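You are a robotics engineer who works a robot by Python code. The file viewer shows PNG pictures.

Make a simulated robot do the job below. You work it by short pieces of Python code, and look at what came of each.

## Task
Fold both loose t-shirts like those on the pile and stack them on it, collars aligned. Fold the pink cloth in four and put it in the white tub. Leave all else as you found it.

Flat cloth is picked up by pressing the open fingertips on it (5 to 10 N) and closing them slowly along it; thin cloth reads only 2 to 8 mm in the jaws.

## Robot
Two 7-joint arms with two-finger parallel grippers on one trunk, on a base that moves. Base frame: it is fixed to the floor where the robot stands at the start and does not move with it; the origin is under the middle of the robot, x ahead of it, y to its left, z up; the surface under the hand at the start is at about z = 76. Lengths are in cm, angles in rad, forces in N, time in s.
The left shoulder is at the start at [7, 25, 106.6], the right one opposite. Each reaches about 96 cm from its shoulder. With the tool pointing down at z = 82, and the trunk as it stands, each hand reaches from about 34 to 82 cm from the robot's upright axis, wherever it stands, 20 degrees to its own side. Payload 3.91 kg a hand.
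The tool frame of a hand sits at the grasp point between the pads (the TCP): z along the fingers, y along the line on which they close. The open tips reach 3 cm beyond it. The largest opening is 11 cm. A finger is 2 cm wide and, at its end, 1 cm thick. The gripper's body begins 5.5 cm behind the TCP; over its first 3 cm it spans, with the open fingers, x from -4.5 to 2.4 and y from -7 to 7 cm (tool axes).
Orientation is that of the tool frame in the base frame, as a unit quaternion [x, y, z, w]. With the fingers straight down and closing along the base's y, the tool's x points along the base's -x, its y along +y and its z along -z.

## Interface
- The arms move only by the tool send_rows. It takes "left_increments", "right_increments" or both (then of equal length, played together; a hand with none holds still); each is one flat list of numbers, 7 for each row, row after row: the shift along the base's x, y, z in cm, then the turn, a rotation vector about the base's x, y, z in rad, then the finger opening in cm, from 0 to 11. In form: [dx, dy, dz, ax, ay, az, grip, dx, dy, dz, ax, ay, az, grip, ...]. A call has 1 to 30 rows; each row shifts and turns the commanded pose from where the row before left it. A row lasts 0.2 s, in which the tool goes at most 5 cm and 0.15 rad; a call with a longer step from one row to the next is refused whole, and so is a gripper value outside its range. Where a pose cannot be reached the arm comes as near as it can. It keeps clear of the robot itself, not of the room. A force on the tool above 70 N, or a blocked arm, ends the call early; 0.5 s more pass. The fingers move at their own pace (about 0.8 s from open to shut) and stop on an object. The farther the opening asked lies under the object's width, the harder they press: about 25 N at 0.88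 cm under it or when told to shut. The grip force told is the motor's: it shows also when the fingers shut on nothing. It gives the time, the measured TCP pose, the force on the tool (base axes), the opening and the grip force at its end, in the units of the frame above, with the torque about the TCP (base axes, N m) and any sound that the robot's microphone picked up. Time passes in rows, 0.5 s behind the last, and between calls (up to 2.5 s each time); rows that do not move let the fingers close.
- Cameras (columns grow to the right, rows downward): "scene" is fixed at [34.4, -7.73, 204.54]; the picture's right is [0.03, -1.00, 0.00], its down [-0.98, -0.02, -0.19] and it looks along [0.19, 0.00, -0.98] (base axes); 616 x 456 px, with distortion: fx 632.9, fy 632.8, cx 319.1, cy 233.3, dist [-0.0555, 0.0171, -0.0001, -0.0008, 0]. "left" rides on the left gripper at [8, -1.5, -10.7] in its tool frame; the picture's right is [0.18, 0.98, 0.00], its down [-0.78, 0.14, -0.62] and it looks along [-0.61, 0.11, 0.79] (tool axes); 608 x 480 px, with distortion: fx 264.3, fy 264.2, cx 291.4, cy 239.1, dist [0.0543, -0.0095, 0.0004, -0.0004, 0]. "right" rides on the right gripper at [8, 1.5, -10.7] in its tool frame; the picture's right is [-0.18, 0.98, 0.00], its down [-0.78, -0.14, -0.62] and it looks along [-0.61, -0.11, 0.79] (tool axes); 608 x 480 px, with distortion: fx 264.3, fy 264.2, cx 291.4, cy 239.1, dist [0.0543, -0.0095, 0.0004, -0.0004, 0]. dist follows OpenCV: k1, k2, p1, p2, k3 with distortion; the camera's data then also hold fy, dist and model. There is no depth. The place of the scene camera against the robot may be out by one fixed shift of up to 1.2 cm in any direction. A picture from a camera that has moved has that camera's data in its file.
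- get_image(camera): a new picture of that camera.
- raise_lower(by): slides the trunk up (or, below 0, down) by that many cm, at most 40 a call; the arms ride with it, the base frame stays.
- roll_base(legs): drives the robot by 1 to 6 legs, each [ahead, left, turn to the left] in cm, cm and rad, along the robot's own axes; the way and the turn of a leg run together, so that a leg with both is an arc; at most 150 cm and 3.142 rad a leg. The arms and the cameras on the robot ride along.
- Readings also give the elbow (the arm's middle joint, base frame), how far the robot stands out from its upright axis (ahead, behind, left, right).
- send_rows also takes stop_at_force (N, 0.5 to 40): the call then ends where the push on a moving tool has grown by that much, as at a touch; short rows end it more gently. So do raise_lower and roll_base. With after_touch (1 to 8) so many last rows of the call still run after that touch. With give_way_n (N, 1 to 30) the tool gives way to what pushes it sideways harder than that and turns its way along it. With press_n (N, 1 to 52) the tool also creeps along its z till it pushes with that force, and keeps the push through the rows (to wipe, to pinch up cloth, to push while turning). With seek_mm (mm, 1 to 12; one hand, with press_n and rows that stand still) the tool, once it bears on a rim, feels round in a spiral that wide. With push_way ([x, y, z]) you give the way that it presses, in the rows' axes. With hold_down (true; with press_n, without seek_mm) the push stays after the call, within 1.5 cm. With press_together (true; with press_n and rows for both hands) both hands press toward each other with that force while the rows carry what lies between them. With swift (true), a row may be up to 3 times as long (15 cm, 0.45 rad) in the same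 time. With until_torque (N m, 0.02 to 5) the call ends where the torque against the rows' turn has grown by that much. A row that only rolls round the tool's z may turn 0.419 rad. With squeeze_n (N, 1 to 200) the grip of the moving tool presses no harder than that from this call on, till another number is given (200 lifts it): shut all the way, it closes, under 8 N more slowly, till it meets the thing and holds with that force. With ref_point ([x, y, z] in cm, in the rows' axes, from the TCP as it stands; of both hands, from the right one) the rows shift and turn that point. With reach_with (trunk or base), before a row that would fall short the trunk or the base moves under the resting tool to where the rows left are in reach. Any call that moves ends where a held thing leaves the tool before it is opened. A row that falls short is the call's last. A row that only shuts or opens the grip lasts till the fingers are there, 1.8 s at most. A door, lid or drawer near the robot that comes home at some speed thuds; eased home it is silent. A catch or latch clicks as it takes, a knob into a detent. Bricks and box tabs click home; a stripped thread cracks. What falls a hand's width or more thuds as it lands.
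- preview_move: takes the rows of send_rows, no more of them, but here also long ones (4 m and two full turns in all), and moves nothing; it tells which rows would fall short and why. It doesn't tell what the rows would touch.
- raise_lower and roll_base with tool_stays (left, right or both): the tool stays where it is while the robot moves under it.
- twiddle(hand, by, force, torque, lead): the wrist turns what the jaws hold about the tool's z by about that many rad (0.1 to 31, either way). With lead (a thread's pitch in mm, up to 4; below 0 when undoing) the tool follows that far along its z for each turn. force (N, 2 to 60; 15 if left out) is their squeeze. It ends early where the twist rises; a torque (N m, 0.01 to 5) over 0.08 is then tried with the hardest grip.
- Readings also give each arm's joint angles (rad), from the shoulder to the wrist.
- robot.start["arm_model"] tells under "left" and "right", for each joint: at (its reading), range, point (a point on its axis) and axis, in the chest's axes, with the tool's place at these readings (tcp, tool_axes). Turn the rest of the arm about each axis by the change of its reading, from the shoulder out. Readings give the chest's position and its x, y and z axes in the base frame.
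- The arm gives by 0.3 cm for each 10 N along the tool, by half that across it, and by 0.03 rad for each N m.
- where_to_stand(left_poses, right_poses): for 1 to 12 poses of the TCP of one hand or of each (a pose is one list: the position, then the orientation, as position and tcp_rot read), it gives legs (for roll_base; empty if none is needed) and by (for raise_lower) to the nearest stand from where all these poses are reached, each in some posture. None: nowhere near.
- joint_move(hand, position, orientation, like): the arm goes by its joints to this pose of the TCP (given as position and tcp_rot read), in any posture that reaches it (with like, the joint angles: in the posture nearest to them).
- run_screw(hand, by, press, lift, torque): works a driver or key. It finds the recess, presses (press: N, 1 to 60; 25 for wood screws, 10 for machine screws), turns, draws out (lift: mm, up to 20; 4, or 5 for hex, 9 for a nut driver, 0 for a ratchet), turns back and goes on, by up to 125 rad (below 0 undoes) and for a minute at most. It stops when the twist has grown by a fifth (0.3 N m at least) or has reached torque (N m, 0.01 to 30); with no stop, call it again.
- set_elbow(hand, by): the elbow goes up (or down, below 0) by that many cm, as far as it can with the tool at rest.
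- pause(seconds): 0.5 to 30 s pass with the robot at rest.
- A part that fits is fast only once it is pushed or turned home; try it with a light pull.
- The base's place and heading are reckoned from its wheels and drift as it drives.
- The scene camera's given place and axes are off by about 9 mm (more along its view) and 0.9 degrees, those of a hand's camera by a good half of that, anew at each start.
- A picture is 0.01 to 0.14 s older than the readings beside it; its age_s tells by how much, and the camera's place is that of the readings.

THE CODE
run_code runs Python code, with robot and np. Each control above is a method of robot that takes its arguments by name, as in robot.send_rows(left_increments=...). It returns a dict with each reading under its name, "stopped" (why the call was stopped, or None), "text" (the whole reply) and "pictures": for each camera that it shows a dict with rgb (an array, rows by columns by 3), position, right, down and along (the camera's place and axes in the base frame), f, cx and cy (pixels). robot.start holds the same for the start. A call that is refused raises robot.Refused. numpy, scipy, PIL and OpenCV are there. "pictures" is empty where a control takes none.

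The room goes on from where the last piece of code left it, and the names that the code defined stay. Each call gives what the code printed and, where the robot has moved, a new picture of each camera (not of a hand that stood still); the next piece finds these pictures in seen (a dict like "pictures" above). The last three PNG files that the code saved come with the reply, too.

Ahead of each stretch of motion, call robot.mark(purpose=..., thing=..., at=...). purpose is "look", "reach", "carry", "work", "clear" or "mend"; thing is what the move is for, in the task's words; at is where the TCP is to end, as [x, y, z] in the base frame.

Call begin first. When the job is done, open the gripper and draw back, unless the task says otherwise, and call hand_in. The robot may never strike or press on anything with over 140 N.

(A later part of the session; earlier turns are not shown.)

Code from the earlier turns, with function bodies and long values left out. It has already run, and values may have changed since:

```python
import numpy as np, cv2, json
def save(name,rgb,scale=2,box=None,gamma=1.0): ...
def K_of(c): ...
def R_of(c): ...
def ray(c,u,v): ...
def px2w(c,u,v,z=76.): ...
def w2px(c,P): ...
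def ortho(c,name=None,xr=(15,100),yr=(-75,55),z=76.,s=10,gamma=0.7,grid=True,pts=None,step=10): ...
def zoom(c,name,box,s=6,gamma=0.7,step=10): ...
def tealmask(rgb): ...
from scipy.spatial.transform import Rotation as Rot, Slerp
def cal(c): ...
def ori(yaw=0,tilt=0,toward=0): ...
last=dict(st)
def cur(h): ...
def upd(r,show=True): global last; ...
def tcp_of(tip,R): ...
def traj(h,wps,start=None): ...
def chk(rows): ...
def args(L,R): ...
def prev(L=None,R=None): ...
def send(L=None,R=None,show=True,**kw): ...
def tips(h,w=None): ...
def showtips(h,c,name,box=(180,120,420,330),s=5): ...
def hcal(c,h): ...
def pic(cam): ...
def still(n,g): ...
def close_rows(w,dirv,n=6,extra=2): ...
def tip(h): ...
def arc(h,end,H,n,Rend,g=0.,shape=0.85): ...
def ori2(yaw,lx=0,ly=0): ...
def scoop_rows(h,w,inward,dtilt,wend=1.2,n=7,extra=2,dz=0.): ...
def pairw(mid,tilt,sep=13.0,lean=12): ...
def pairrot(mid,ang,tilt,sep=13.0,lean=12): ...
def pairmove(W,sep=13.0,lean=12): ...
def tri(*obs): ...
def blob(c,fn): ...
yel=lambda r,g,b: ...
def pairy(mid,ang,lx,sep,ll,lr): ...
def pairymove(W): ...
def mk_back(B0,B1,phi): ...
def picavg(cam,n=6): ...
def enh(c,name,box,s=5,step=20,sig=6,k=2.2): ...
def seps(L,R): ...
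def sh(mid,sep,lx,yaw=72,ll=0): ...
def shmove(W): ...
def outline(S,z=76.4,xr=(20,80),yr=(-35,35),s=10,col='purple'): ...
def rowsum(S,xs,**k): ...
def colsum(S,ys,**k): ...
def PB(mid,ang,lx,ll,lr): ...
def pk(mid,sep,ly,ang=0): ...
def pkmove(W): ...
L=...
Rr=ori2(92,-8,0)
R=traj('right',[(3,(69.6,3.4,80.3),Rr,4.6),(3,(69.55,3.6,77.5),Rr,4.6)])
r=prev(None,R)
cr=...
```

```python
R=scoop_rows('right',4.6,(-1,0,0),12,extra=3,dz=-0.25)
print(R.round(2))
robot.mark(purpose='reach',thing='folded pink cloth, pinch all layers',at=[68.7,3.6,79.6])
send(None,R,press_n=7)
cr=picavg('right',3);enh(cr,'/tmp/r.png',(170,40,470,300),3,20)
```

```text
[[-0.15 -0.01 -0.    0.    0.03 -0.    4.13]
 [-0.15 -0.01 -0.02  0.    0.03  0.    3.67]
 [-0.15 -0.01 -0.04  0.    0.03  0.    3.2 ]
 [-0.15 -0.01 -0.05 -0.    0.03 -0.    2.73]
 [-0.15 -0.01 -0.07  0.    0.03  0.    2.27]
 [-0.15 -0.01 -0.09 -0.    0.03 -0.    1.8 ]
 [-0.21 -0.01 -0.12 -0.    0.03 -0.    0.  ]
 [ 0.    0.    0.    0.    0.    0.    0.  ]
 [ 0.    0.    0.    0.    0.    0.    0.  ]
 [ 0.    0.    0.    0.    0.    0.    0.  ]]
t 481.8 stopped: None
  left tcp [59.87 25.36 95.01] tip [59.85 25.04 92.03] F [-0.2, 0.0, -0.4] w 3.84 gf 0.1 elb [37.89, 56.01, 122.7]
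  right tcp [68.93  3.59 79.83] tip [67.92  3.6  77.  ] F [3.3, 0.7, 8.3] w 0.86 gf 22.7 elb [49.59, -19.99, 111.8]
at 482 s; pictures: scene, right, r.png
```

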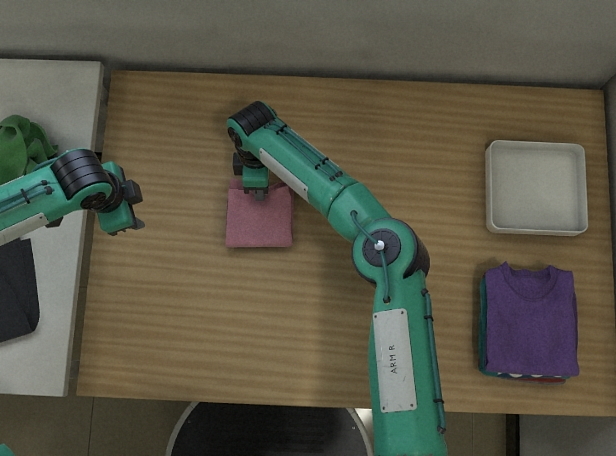

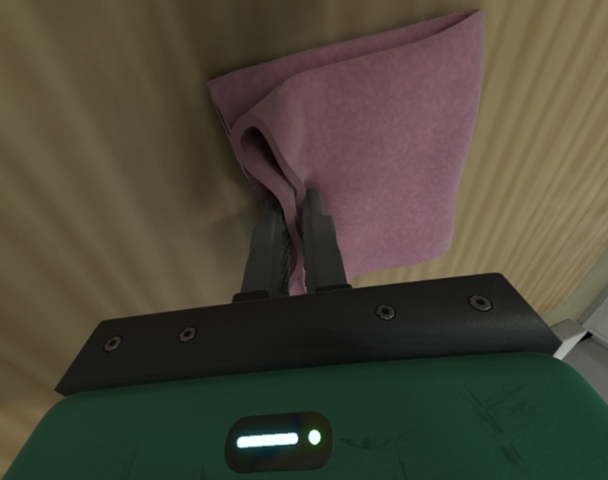

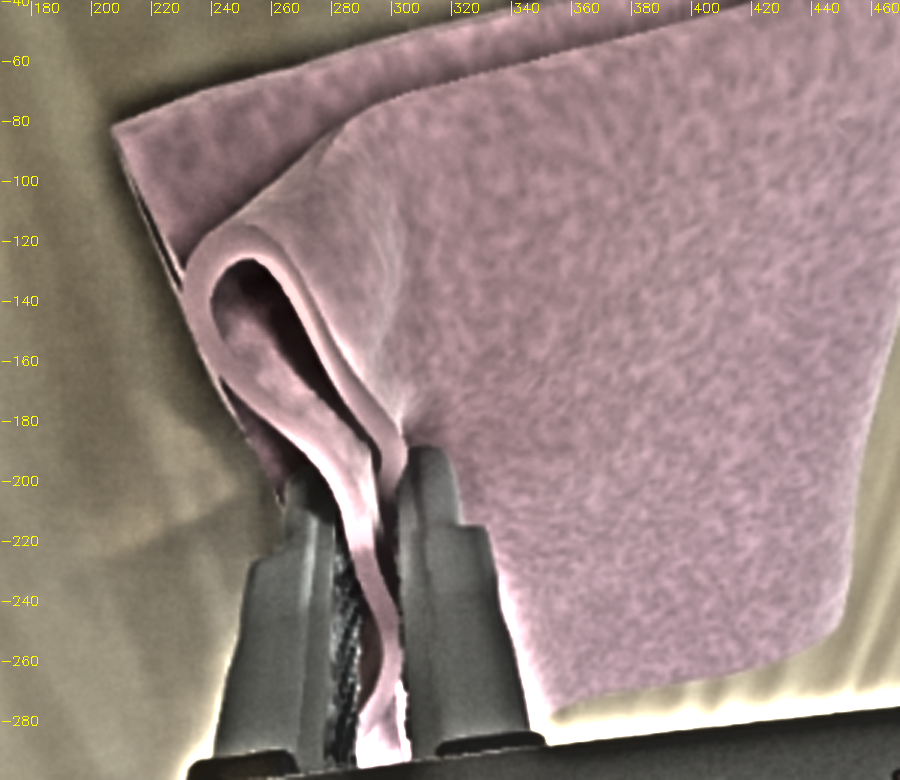

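```python
R=traj('right',[(5,(67.5,3.6,80.0),None,0)])
robot.mark(purpose='carry',thing='folded pink cloth, first lift',at=[68.5,3.6,82.8])
send(None,R)
cr=picavg('right',3);enh(cr,'/tmp/r.png',(170,20,470,300),3,20)
cl=picavg('left',6);zoom(cl,'/tmp/l.png',(180,170,340,310),6,0.5,0)
```

```text
t 483.3 stopped: None
  left tcp [59.89 25.37 95.03] tip [59.87 25.05 92.05] F [-0.3, 0.0, -0.3] w 3.84 gf 0.0 elb [37.78, 56.1, 122.7]
  right tcp [68.39  3.5  82.45] tip [67.39  3.51 79.62] F [0.3, 0.9, -0.5] w 0.74 gf 19.3 elb [50.0, -21.49, 113.5]
at 483 s; pictures: scene, right, r.png, l.png
```

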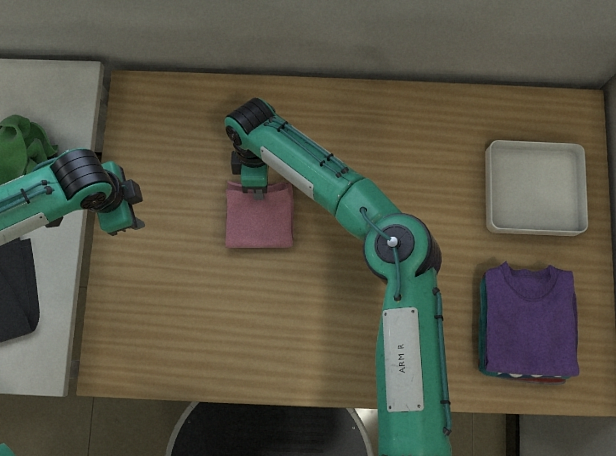

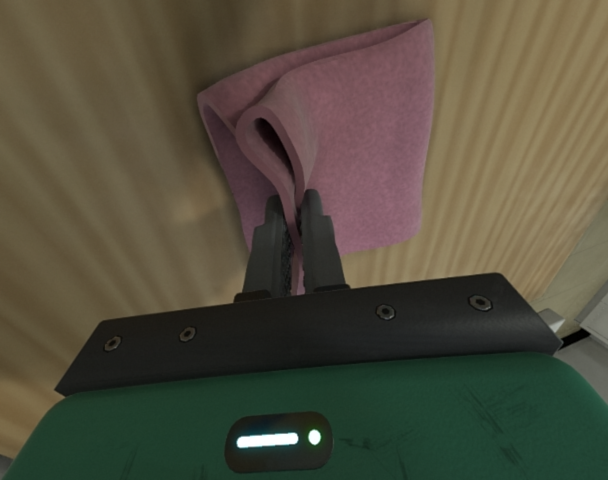

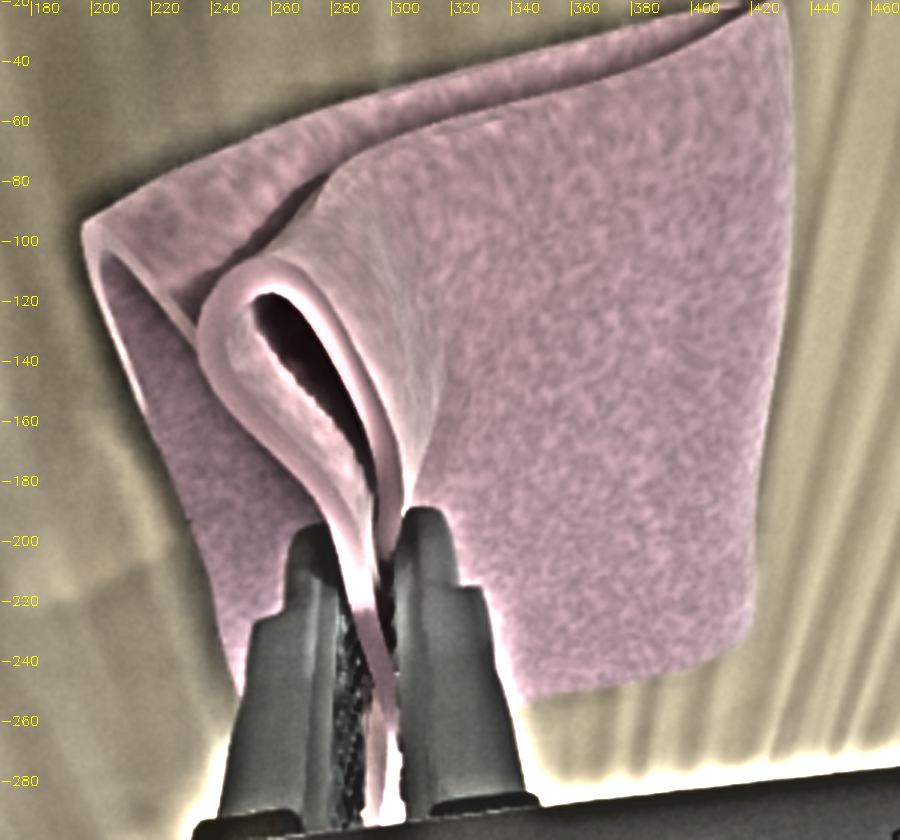

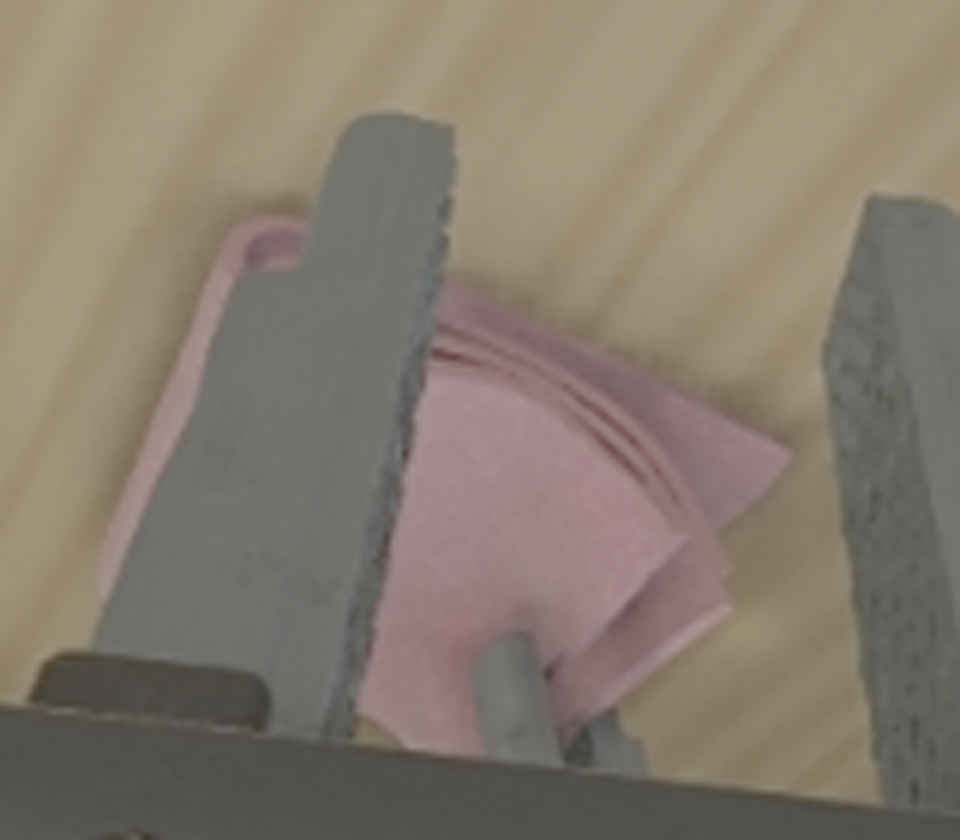

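```python
def frominner(x,z,w,lean):
    R=ori2(92,-lean,0); s=np.sign(R.apply([0,1,0])@[-1,0,0])
    return np.array([x,3.55,z])-R.apply([0,s*w/2,0]),R
R=traj('right',[(4,*frominner(67.45,77.9,0.8,20),0),(4,*frominner(67.3,78.0,4.7,13.5),4.7),(2,*frominner(67.3,77.6,4.7,13.5),4.7)])
r=prev(None,R)
if 'every row is in reach' in r['text']:
    robot.mark(purpose='mend',thing='folded pink cloth, take the bottom layer too',at=[70.3,3.6,79.6])
    send(None,R,show=False)
    send(None,still(5,4.7),press_n=8)
    cr=picavg('right',3);enh(cr,'/tmp/r.png',(170,20,470,300),3,20)
    cl=picavg('left',6);zoom(cl,'/tmp/l.png',(180,170,340,310),6,0.5,0)
```

```text
[(np.float64(0.64), np.float64(0.028), 10)]
every row is in reach
t 486.9 stopped: None
  left tcp [59.86 25.37 95.02] tip [59.84 25.05 92.04] F [-0.3, 0.3, -0.4] w 3.84 gf 0.1 elb [37.9, 55.98, 122.71]
  right tcp [70.28  3.63 79.64] tip [69.58  3.63 76.72] F [2.6, 0.4, 9.0] w 4.73 gf 0.0 elb [49.71, -20.4, 112.41]
at 487 s; pictures: scene, right, r.png, l.png
```

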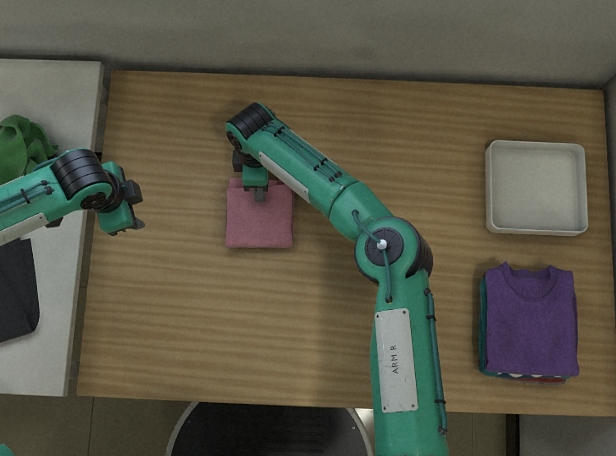

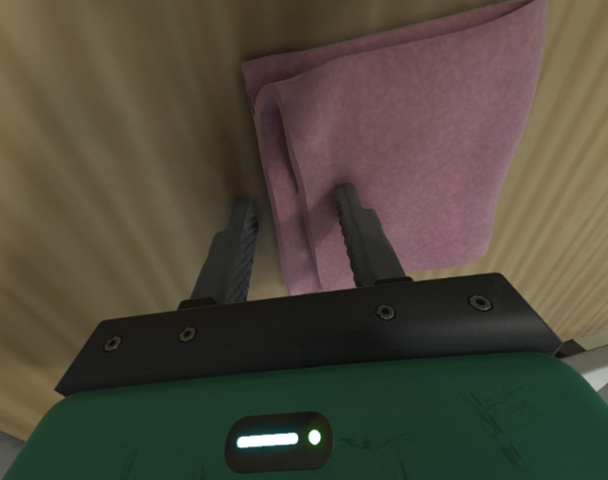

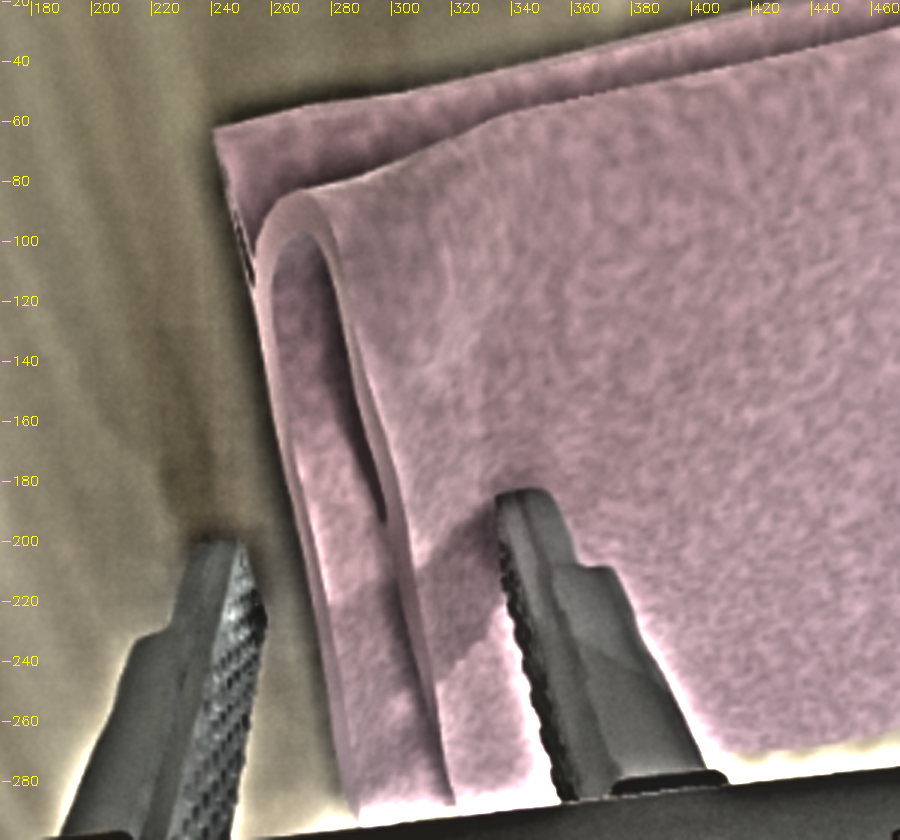

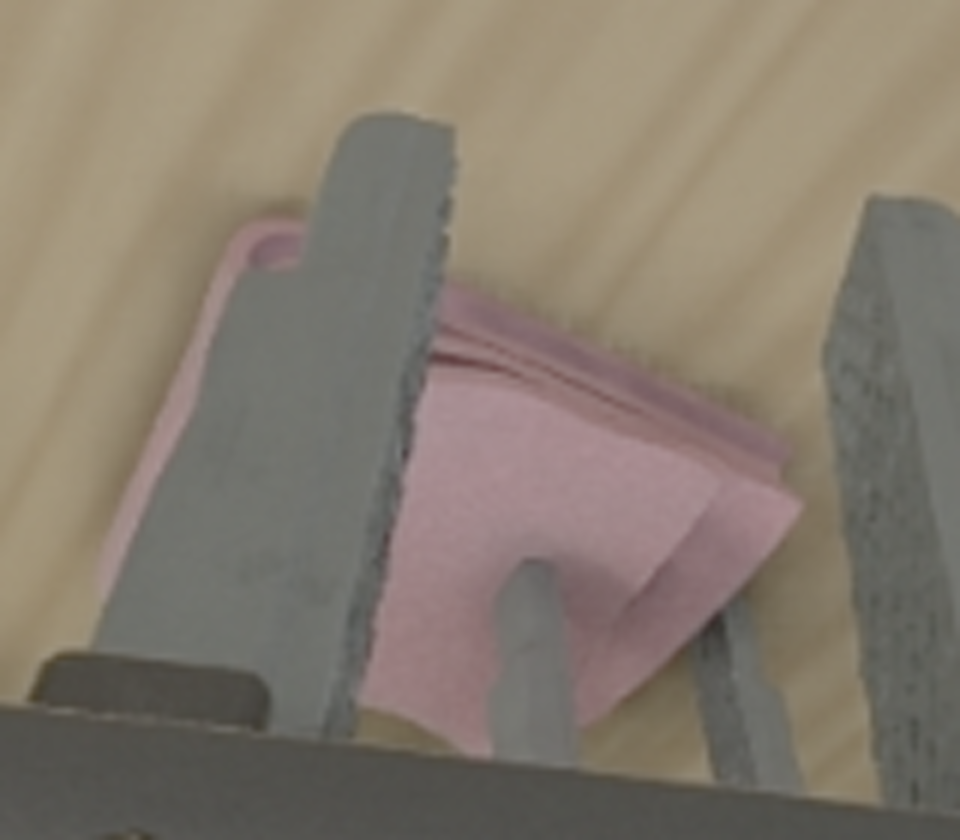

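```python
p,R_=cur('right'); s=np.sign(R_.apply([0,1,0])@[-1,0,0])
I=lambda p,R,w:p+R.apply([0,s*w/2,3]); O=lambda p,R,w:p+R.apply([0,-s*(w/2+.7),3])
I0=I(p,R_,4.7);Oz=O(p,R_,4.7)[2];rows=[];pp,pR=p,R_
for g,w,le in [(4.2,4.3,15),(3.7,3.8,17),(3.2,3.3,19.5),(2.75,2.85,22),(2.3,2.4,25),(1.8,1.9,27.5),(0,1.3,28)]:
    Rk=Rot.from_euler('y',le-13.5,degrees=True)*R_
    q=I0-I(np.zeros(3),Rk,w); q[2]=Oz-O(np.zeros(3),Rk,w)[2]
    rows.append(list(q-pp)+list((Rk*pR.inv()).as_rotvec())+[g]);pp,pR=q,Rk
R=np.array(rows+[[0]*7]*3,float); r=prev(None,R)
if 'every row is in reach' in r['text']:
    robot.mark(purpose='mend',thing='folded pink cloth, pinch all four layers',at=[69.3,3.6,79.2])
    send(None,R,press_n=9)
    cr=picavg('right',3);enh(cr,'/tmp/r.png',(170,20,470,300),3,20)
    cl=picavg('left',6);zoom(cl,'/tmp/l.png',(180,170,340,310),6,0.5,0)
```

```text
[(np.float64(0.28), np.float64(0.052), 10)]
every row is in reach
t 489.1 stopped: None
  left tcp [59.84 25.38 95.04] tip [59.82 25.06 92.06] F [-0.1, 0.1, -0.4] w 3.84 gf 0.1 elb [37.9, 55.98, 122.71]
  right tcp [69.33  3.65 79.46] tip [67.89  3.66 76.83] F [-0.7, 2.0, 9.1] w 0.79 gf 24.0 elb [48.18, -14.7, 108.69]
at 489 s; pictures: scene, right, r.png, l.png
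```

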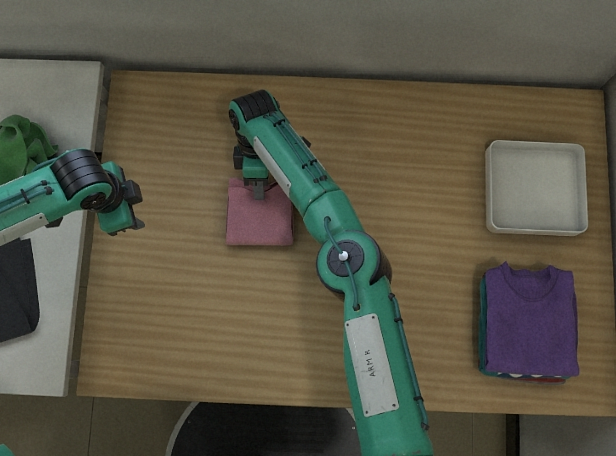

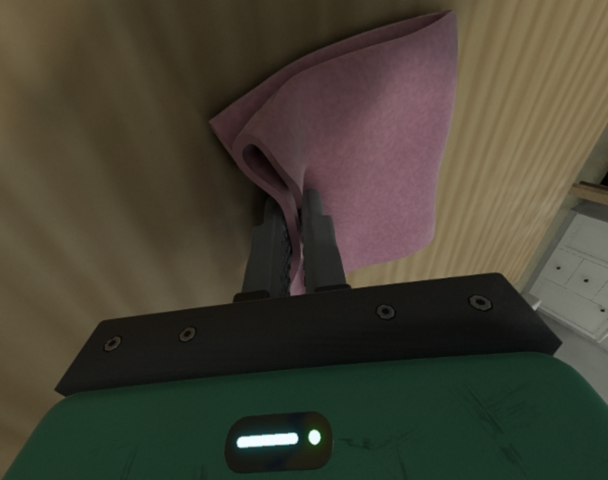

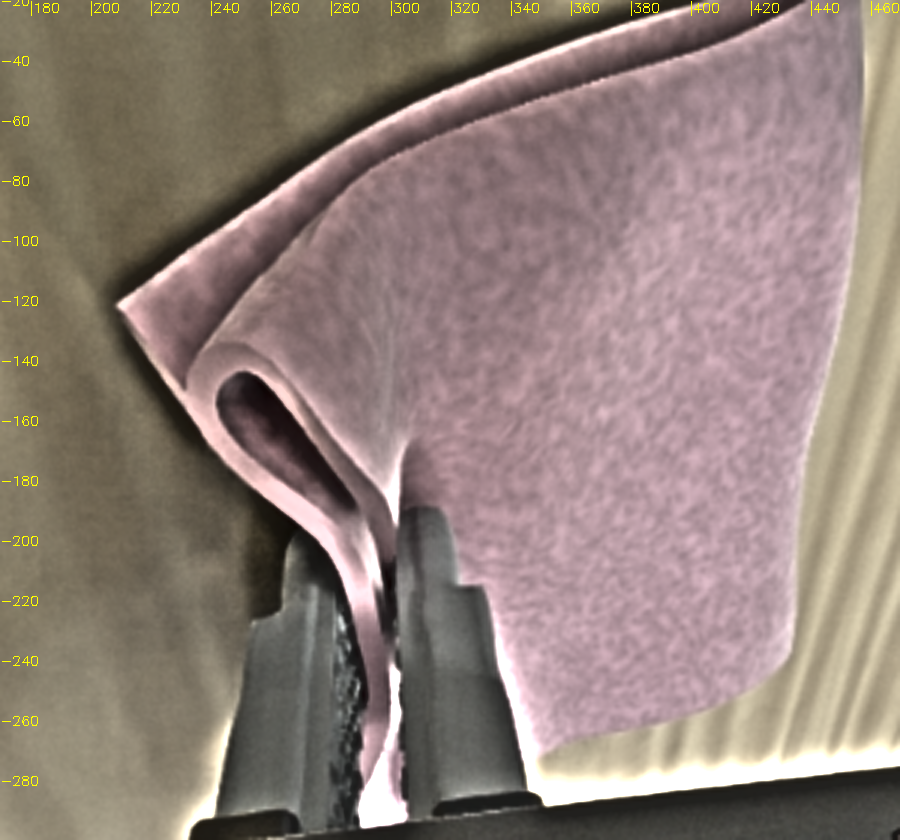

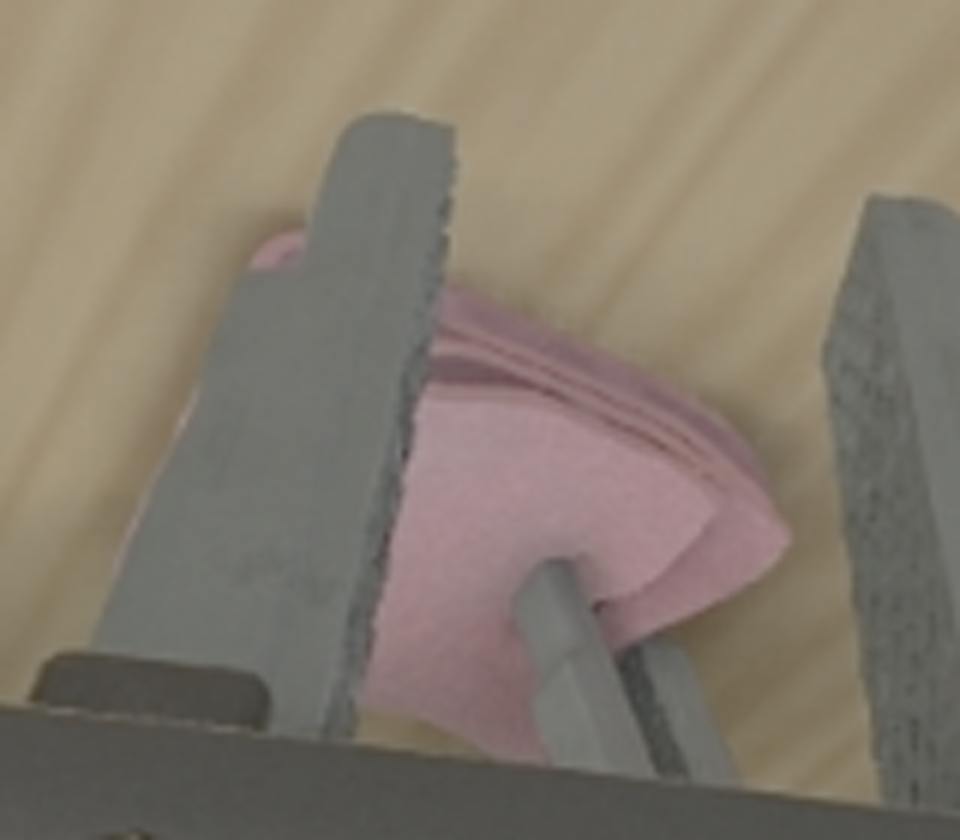

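```python
R=traj('right',[(6,(66.3,3.2,82.0),ori2(92,-26,0),0)])
r=prev(None,R)
if 'every row is in reach' in r['text']:
    robot.mark(purpose='carry',thing='folded pink cloth, to the white tub',at=[67.6,3.2,84.7])
    send(None,R)
    cr=picavg('right',3);enh(cr,'/tmp/r.png',(170,20,470,300),3,20)
    cl=picavg('left',6);zoom(cl,'/tmp/l.png',(180,170,340,310),6,0.5,0)
```

```text
[(np.float64(0.92), np.float64(0.008), 6)]
every row is in reach
t 490.7 stopped: None
  left tcp [59.88 25.36 95.03] tip [59.86 25.04 92.05] F [-0.2, 0.3, -0.5] w 3.84 gf 0.1 elb [37.81, 56.11, 122.7]
  right tcp [67.39  3.19 84.27] tip [66.09  3.16 81.57] F [0.6, 0.7, -0.3] w 0.74 gf 22.4 elb [49.92, -21.42, 113.1]
at 491 s; pictures: scene, right, r.png, l.png
```

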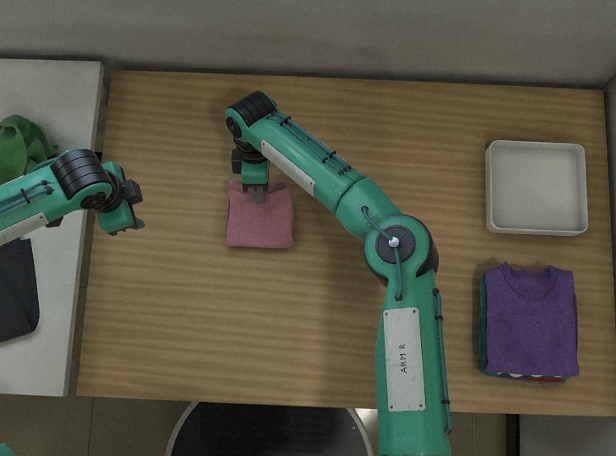

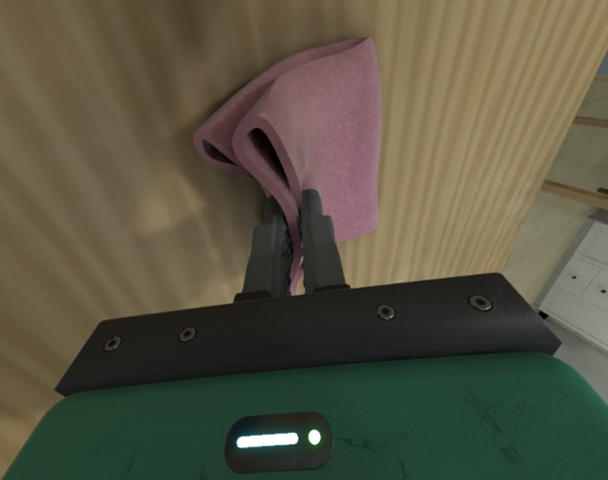

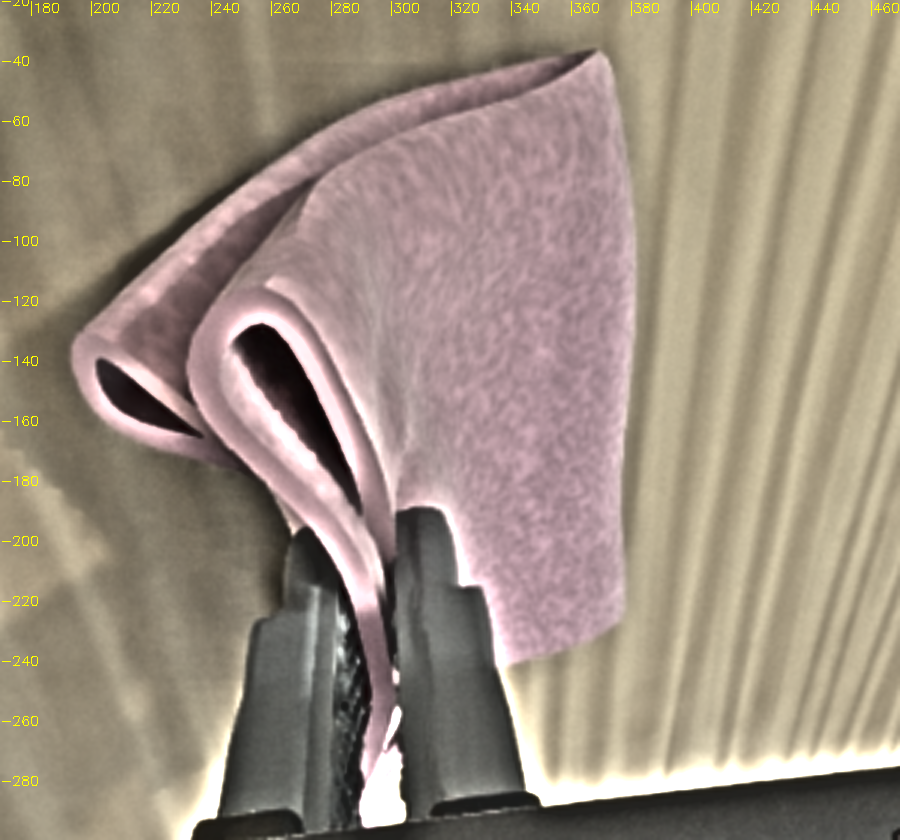

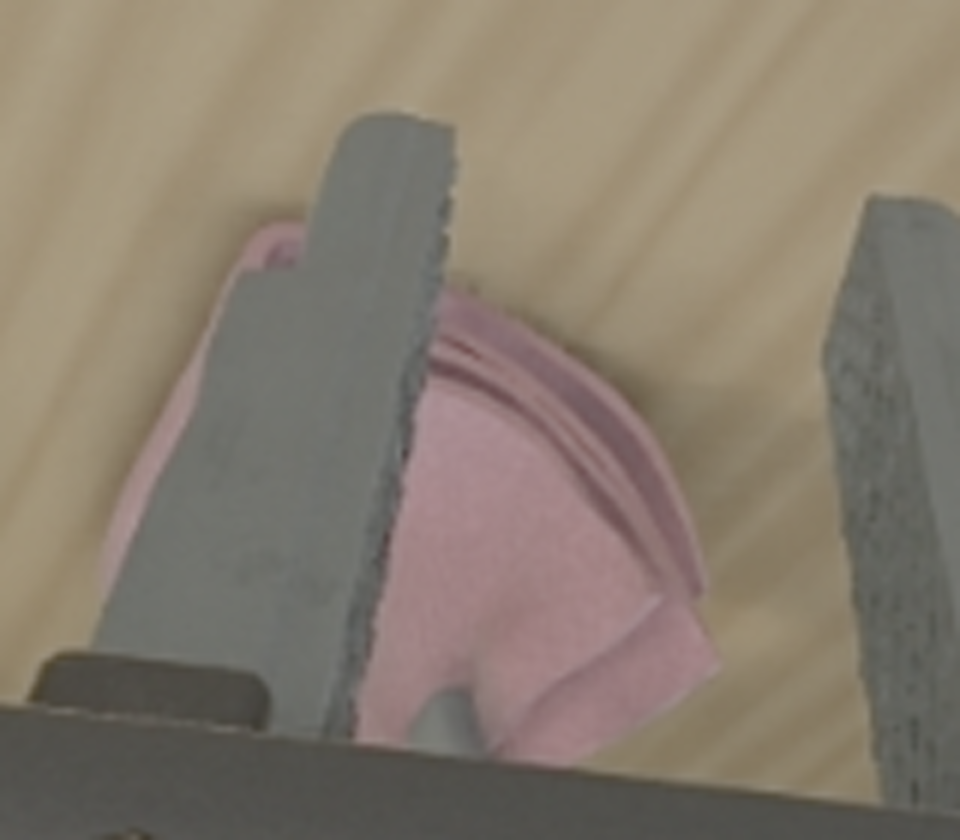

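```python
Rc_=ori2(90,-20,0)
R=traj('right',[(6,(63.5,-1,93),ori2(92,-23,0),0),(14,(63,-38.6,97),Rc_,0)])
r=prev(None,R)
d=np.array([4,-14,0])
R2=traj('right',[(2,(63.5,-1,93),ori2(92,-23,0),0),(4,(63,-38.6,97),Rc_,0)]+[(2,np.array(q)-d,ori2(90,lx,0),0) for q,lx in [((67.5,-52.6,88.5),-24),((71,-52.6,85),-26),((74.2,-52.6,79),-24),((76.5,-52.6,78.6),-8)]])
r2=prev(None,R2)
if 'every row is in reach' in r['text']:
    robot.mark(purpose='carry',thing='folded pink cloth, to the white tub',at=[64,-38.6,99.8])
    r=send(None,R)
    cr=picavg('right',2);enh(cr,'/tmp/r.png',(0,0,608,330),2,50)
```

```text
[(np.float64(4.0), np.float64(0.008), 20)]
every row is in reach
[(np.float64(12.79), np.float64(0.14), 14)]
every row is in reach
t 495.3 stopped: None
  left tcp [59.94 25.28 95.02] tip [59.92 24.97 92.04] F [-0.1, 0.3, -0.4] w 3.84 gf 0.1 elb [37.89, 56.0, 122.8]
  right tcp [ 64.06 -38.75  99.72] tip [ 63.03 -38.76  96.9 ] F [0.7, 1.1, -0.3] w 0.74 gf 22.3 elb [36.31, -52.69, 123.82]
at 497 s; pictures: scene, right, r.png
```

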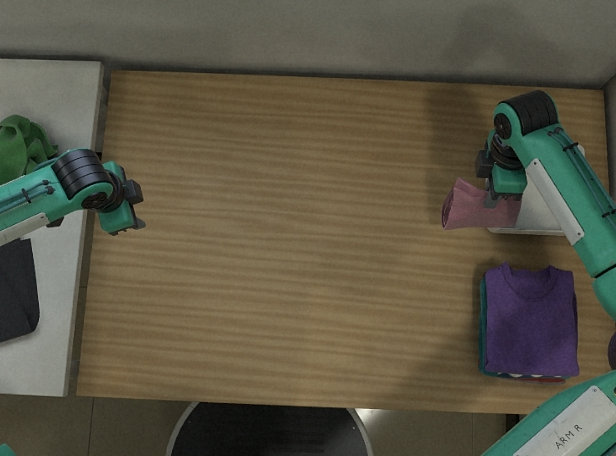

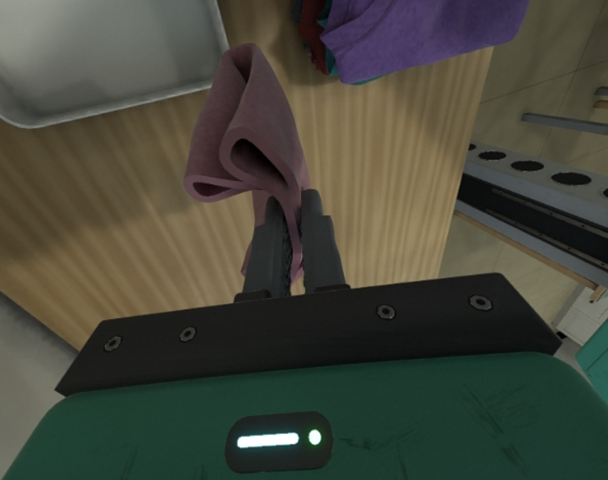

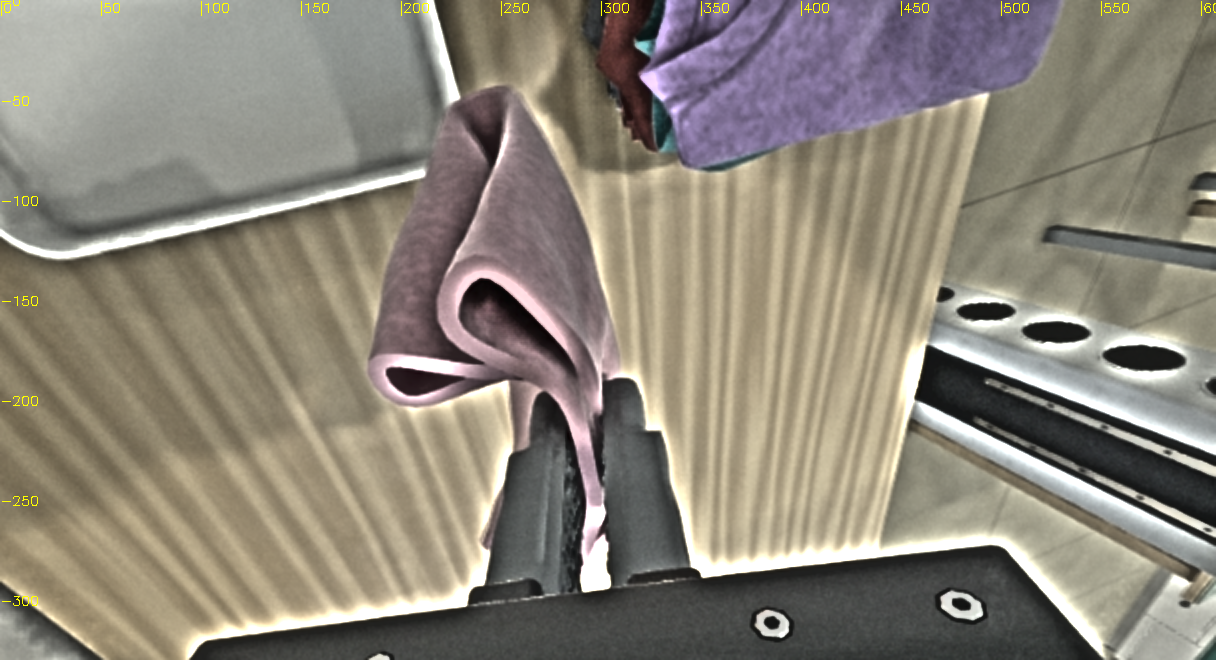

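```python
robot.mark(purpose='carry',thing='folded pink cloth, to the white tub',at=[68.4,-52.6,98])
r=upd(robot.roll_base(legs=[[4.4,-3.3,0]]))
R=traj('right',[(6,(67.3,-52.4,96),Rc_,0)])
r=prev(None,R)
if 'every row is in reach' in r['text']:
    r=send(None,R)
    print(last['text'].split('robot x')[1][:60])
    cr=picavg('right',2);enh(cr,'/tmp/r.png',(0,0,608,330),2,50)
    cl=picavg('left',4);zoom(cl,'/tmp/l.png',(100,180,400,320),4,0.5,0)
```

```text
t 499.1 stopped: None
  left tcp [64.33 21.96 95.05] tip [64.31 21.65 92.07] F [-0.3, 0.6, -0.3] w 3.84 gf 0.0 elb [42.29, 52.8, 122.81]
  right tcp [ 68.46 -42.08  99.83] tip [ 67.44 -42.07  97.01] F [-0.1, 1.3, -0.9] w 0.74 gf 22.4 elb [40.6, -56.1, 123.8]
[(np.float64(1.73), np.float64(0.001), 6)]
every row is in reach
t 502.2 stopped: None
  left tcp [64.35 21.96 95.03] tip [64.33 21.65 92.05] F [-0.5, 0.4, -0.6] w 3.84 gf 0.1 elb [42.29, 52.8, 122.81]
  right tcp [ 68.38 -52.19  98.81] tip [ 67.36 -52.19  95.99] F [0.5, 0.6, -0.6] w 0.74 gf 21.9 elb [38.31, -58.12, 122.79]
, y, heading: [7.7, -0.57, -0.001]
stands out: [73.0, 29.0,
at 505 s; pictures: scene, right, left, r.png, l.png
```

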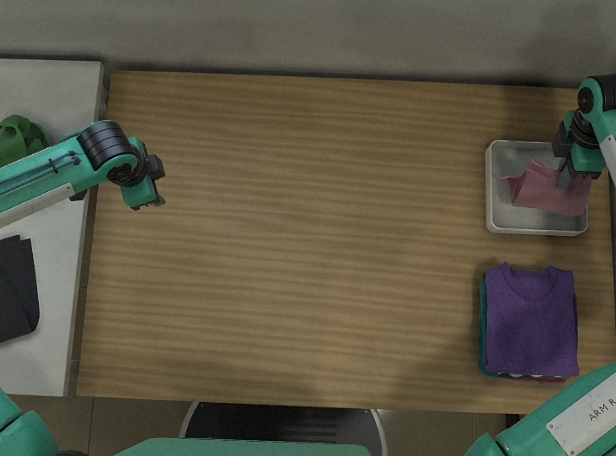

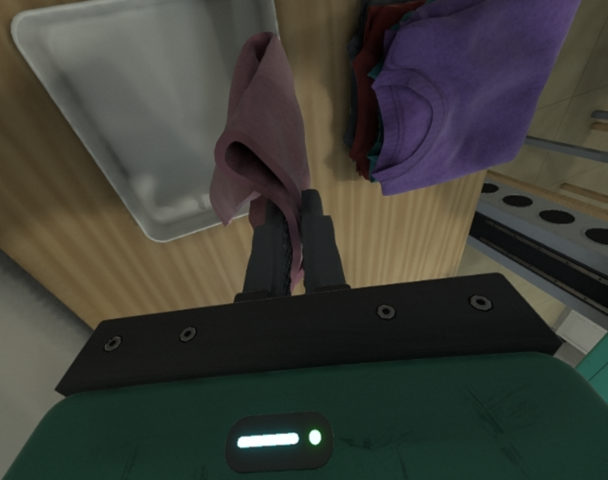

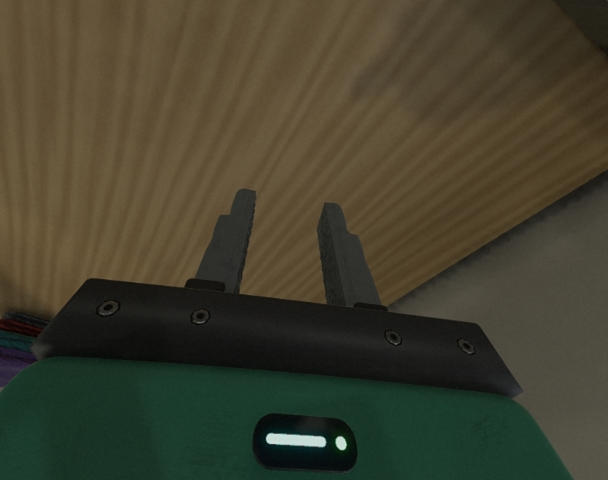

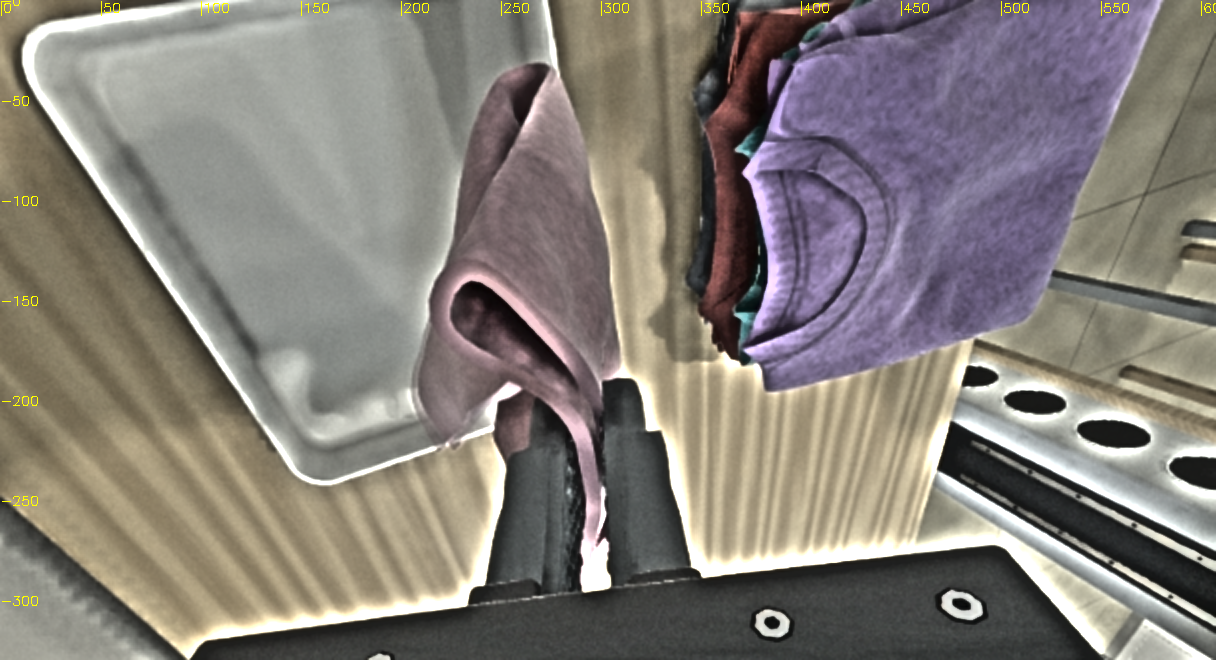

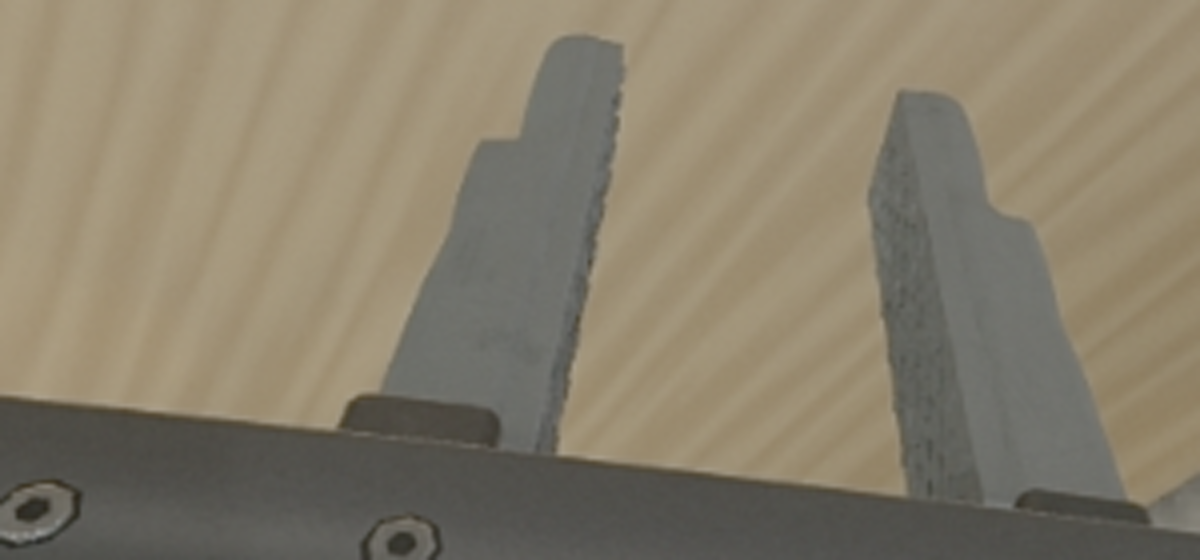

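```python
S=picavg('scene',8); cr=picavg('right',6)
zoom(S,'/tmp/s.png',(475,125,610,245),8,0.6,0); enh(cr,'/tmp/r.png',(170,10,350,290),4,20,sig=10,k=1.2)
print([px2w(cr,u,v,82).round(1).tolist() for u,v in [(13,28),(160,242),(100,162),(270,5),(220,225),(60,6)]])
```

```text
[[79.6, -63.1, 82.0], [79.3, -45.0, 82.0], [79.8, -54.2, 82.0], [62.4, -61.9, 82.0], [72.7, -44.6, 82.0], [76.5, -63.7, 82.0]]
at 505 s; pictures: s.png, r.png
```

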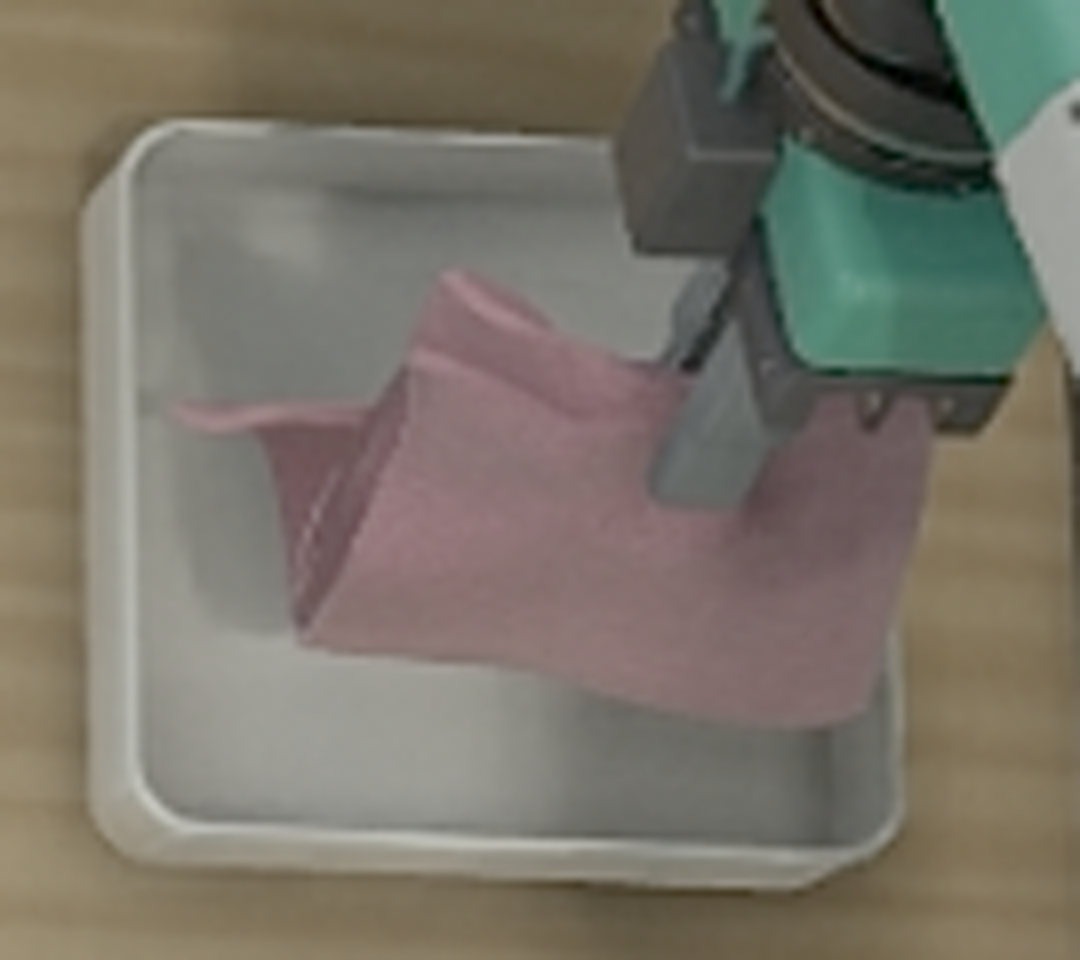

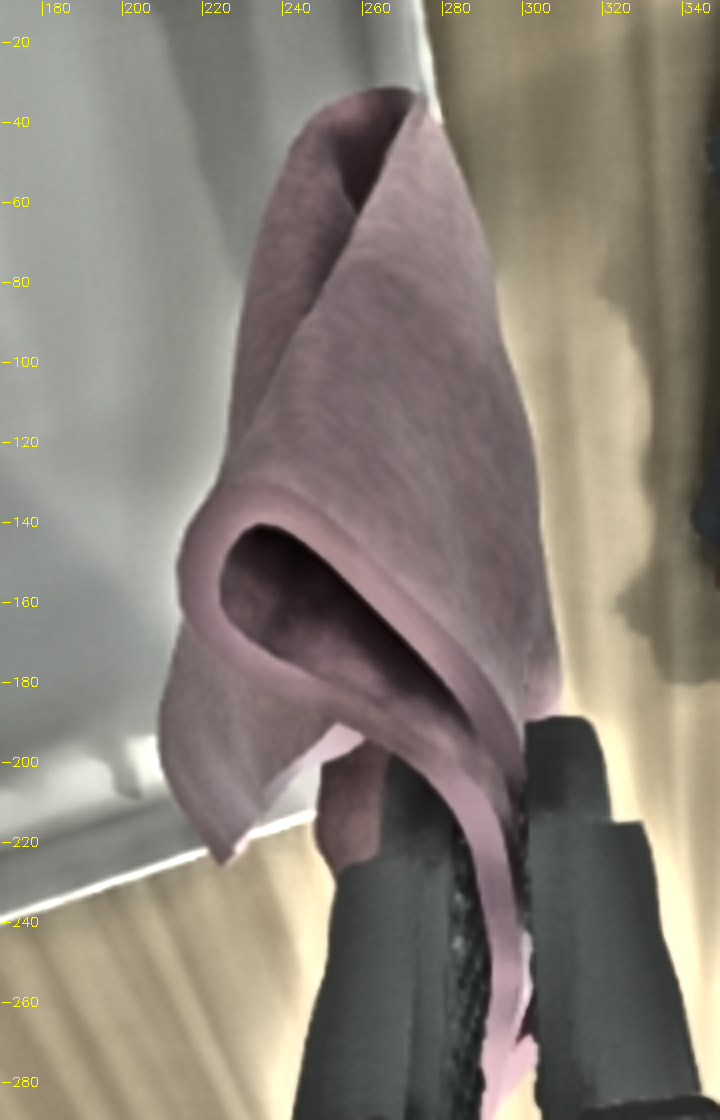

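```python
sp=lambda u,v:(475+u/8-.5,125+v/8-.5)
print('loose tip',tri((S,*sp(172,408)),(cr,225,225)))
print('spine left',tri((S,*sp(303,640)),(cr,308,183)))
print('top-left L3',tri((S,*sp(452,270)),(cr,292,284)))
for z in (78,80,82,84,86,88,90): print(z,px2w(S,*sp(172,408),z).round(1),px2w(cr,225,225,z).round(1),px2w(S,*sp(303,640),z).round(1),px2w(cr,270,33,z).round(1),px2w(S,*sp(860,712),z).round(1))
p,R_=cur('right'); q=p+R_.apply([0,s*0.9,3]); print(q.round(1),px2w(S,*sp(697,505),q[2]).round(1))
print([px2w(S,*sp(u,v),82).round(1).tolist() for u,v in [(130,480),(500,838),(400,128),(900,740)]])
```

```text
loose tip (array([ 72.5, -44.2,  81.8]), [0.22, 0.22])
spine left (array([ 64.3, -47.1,  85.9]), [1.79, 1.79])
top-left L3 (array([ 70.1, -46.5,  97.1]), [1.44, 1.44])
78 [ 73.8 -45.2  78. ] [ 72.4 -42.   78. ] [ 67.7 -48.5  78. ] [ 61.6 -60.2  78. ] [ 66.4 -63.   78. ]
80 [ 73.2 -44.6  80. ] [ 72.3 -43.2  80. ] [ 67.2 -47.9  80. ] [ 62.2 -60.2  80. ] [ 65.9 -62.2  80. ]
82 [ 72.6 -44.1  82. ] [ 72.2 -44.4  82. ] [ 66.7 -47.3  82. ] [ 62.8 -60.2  82. ] [ 65.5 -61.4  82. ]
84 [ 72.  -43.5  84. ] [ 72.1 -45.6  84. ] [ 66.2 -46.7  84. ] [ 63.4 -60.2  84. ] [ 65.  -60.5  84. ]
86 [ 71.4 -42.9  86. ] [ 72.  -46.7  86. ] [ 65.7 -46.1  86. ] [ 64.  -60.2  86. ] [ 64.5 -59.7  86. ]
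88 [ 70.8 -42.4  88. ] [ 71.9 -47.9  88. ] [ 65.2 -45.4  88. ] [ 64.6 -60.3  88. ] [ 64.  -58.8  88. ]
90 [ 70.2 -41.8  90. ] [ 71.8 -49.1  90. ] [ 64.7 -44.8  90. ] [ 65.1 -60.3  90. ] [ 63.5 -58.   90. ]
[ 66.5 -52.2  96.3] [ 66.6 -51.8  96.3]
[[70.7, -43.0, 82.0], [61.9, -52.1, 82.0], [80.3, -50.1, 82.0], [64.8, -62.3, 82.0]]
at 505 s; pictures: none, as the robot has not moved
```

```python
R=traj('right',[(4,(68.5,-45,98),ori2(90,-15,0),0),(7,(70.5,-25,93.5),ori2(90,0,0),0),(5,(68,-24,86.6),ori2(90,12,0),0),(4,(64.3,-24,83.3),ori2(90,24,0),0),(5,(59.8,-24,78.8),ori2(90,35,0),0)])
r=prev(None,R)
if 'every row is in reach' in r['text']:
    robot.mark(purpose='mend',thing='folded pink cloth, set down to regrip',at=[58.1,-24,81.3])
    send(None,R)
    cr=picavg('right',3);enh(cr,'/tmp/r.png',(50,0,450,310),3,20)
    S=picavg('scene',5);ortho(S,'/tmp/s.png',(50,84),(-40,-8),z=77,s=26,gamma=0.6,step=2)
```

```text
[(np.float64(3.75), np.float64(0.052), 25)]
every row is in reach
t 510.9 stopped: None
  left tcp [64.35 22.01 95.01] tip [64.33 21.7  92.03] F [-0.1, 0.5, -0.4] w 3.84 gf 0.1 elb [42.3, 52.69, 122.82]
  right tcp [ 58.07 -24.02  81.27] tip [ 59.78 -24.03  78.8 ] F [-0.3, 0.5, -0.7] w 0.74 gf 22.8 elb [40.21, -56.4, 113.7]
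at 511 s; pictures: scene, right, r.png, s.png
```

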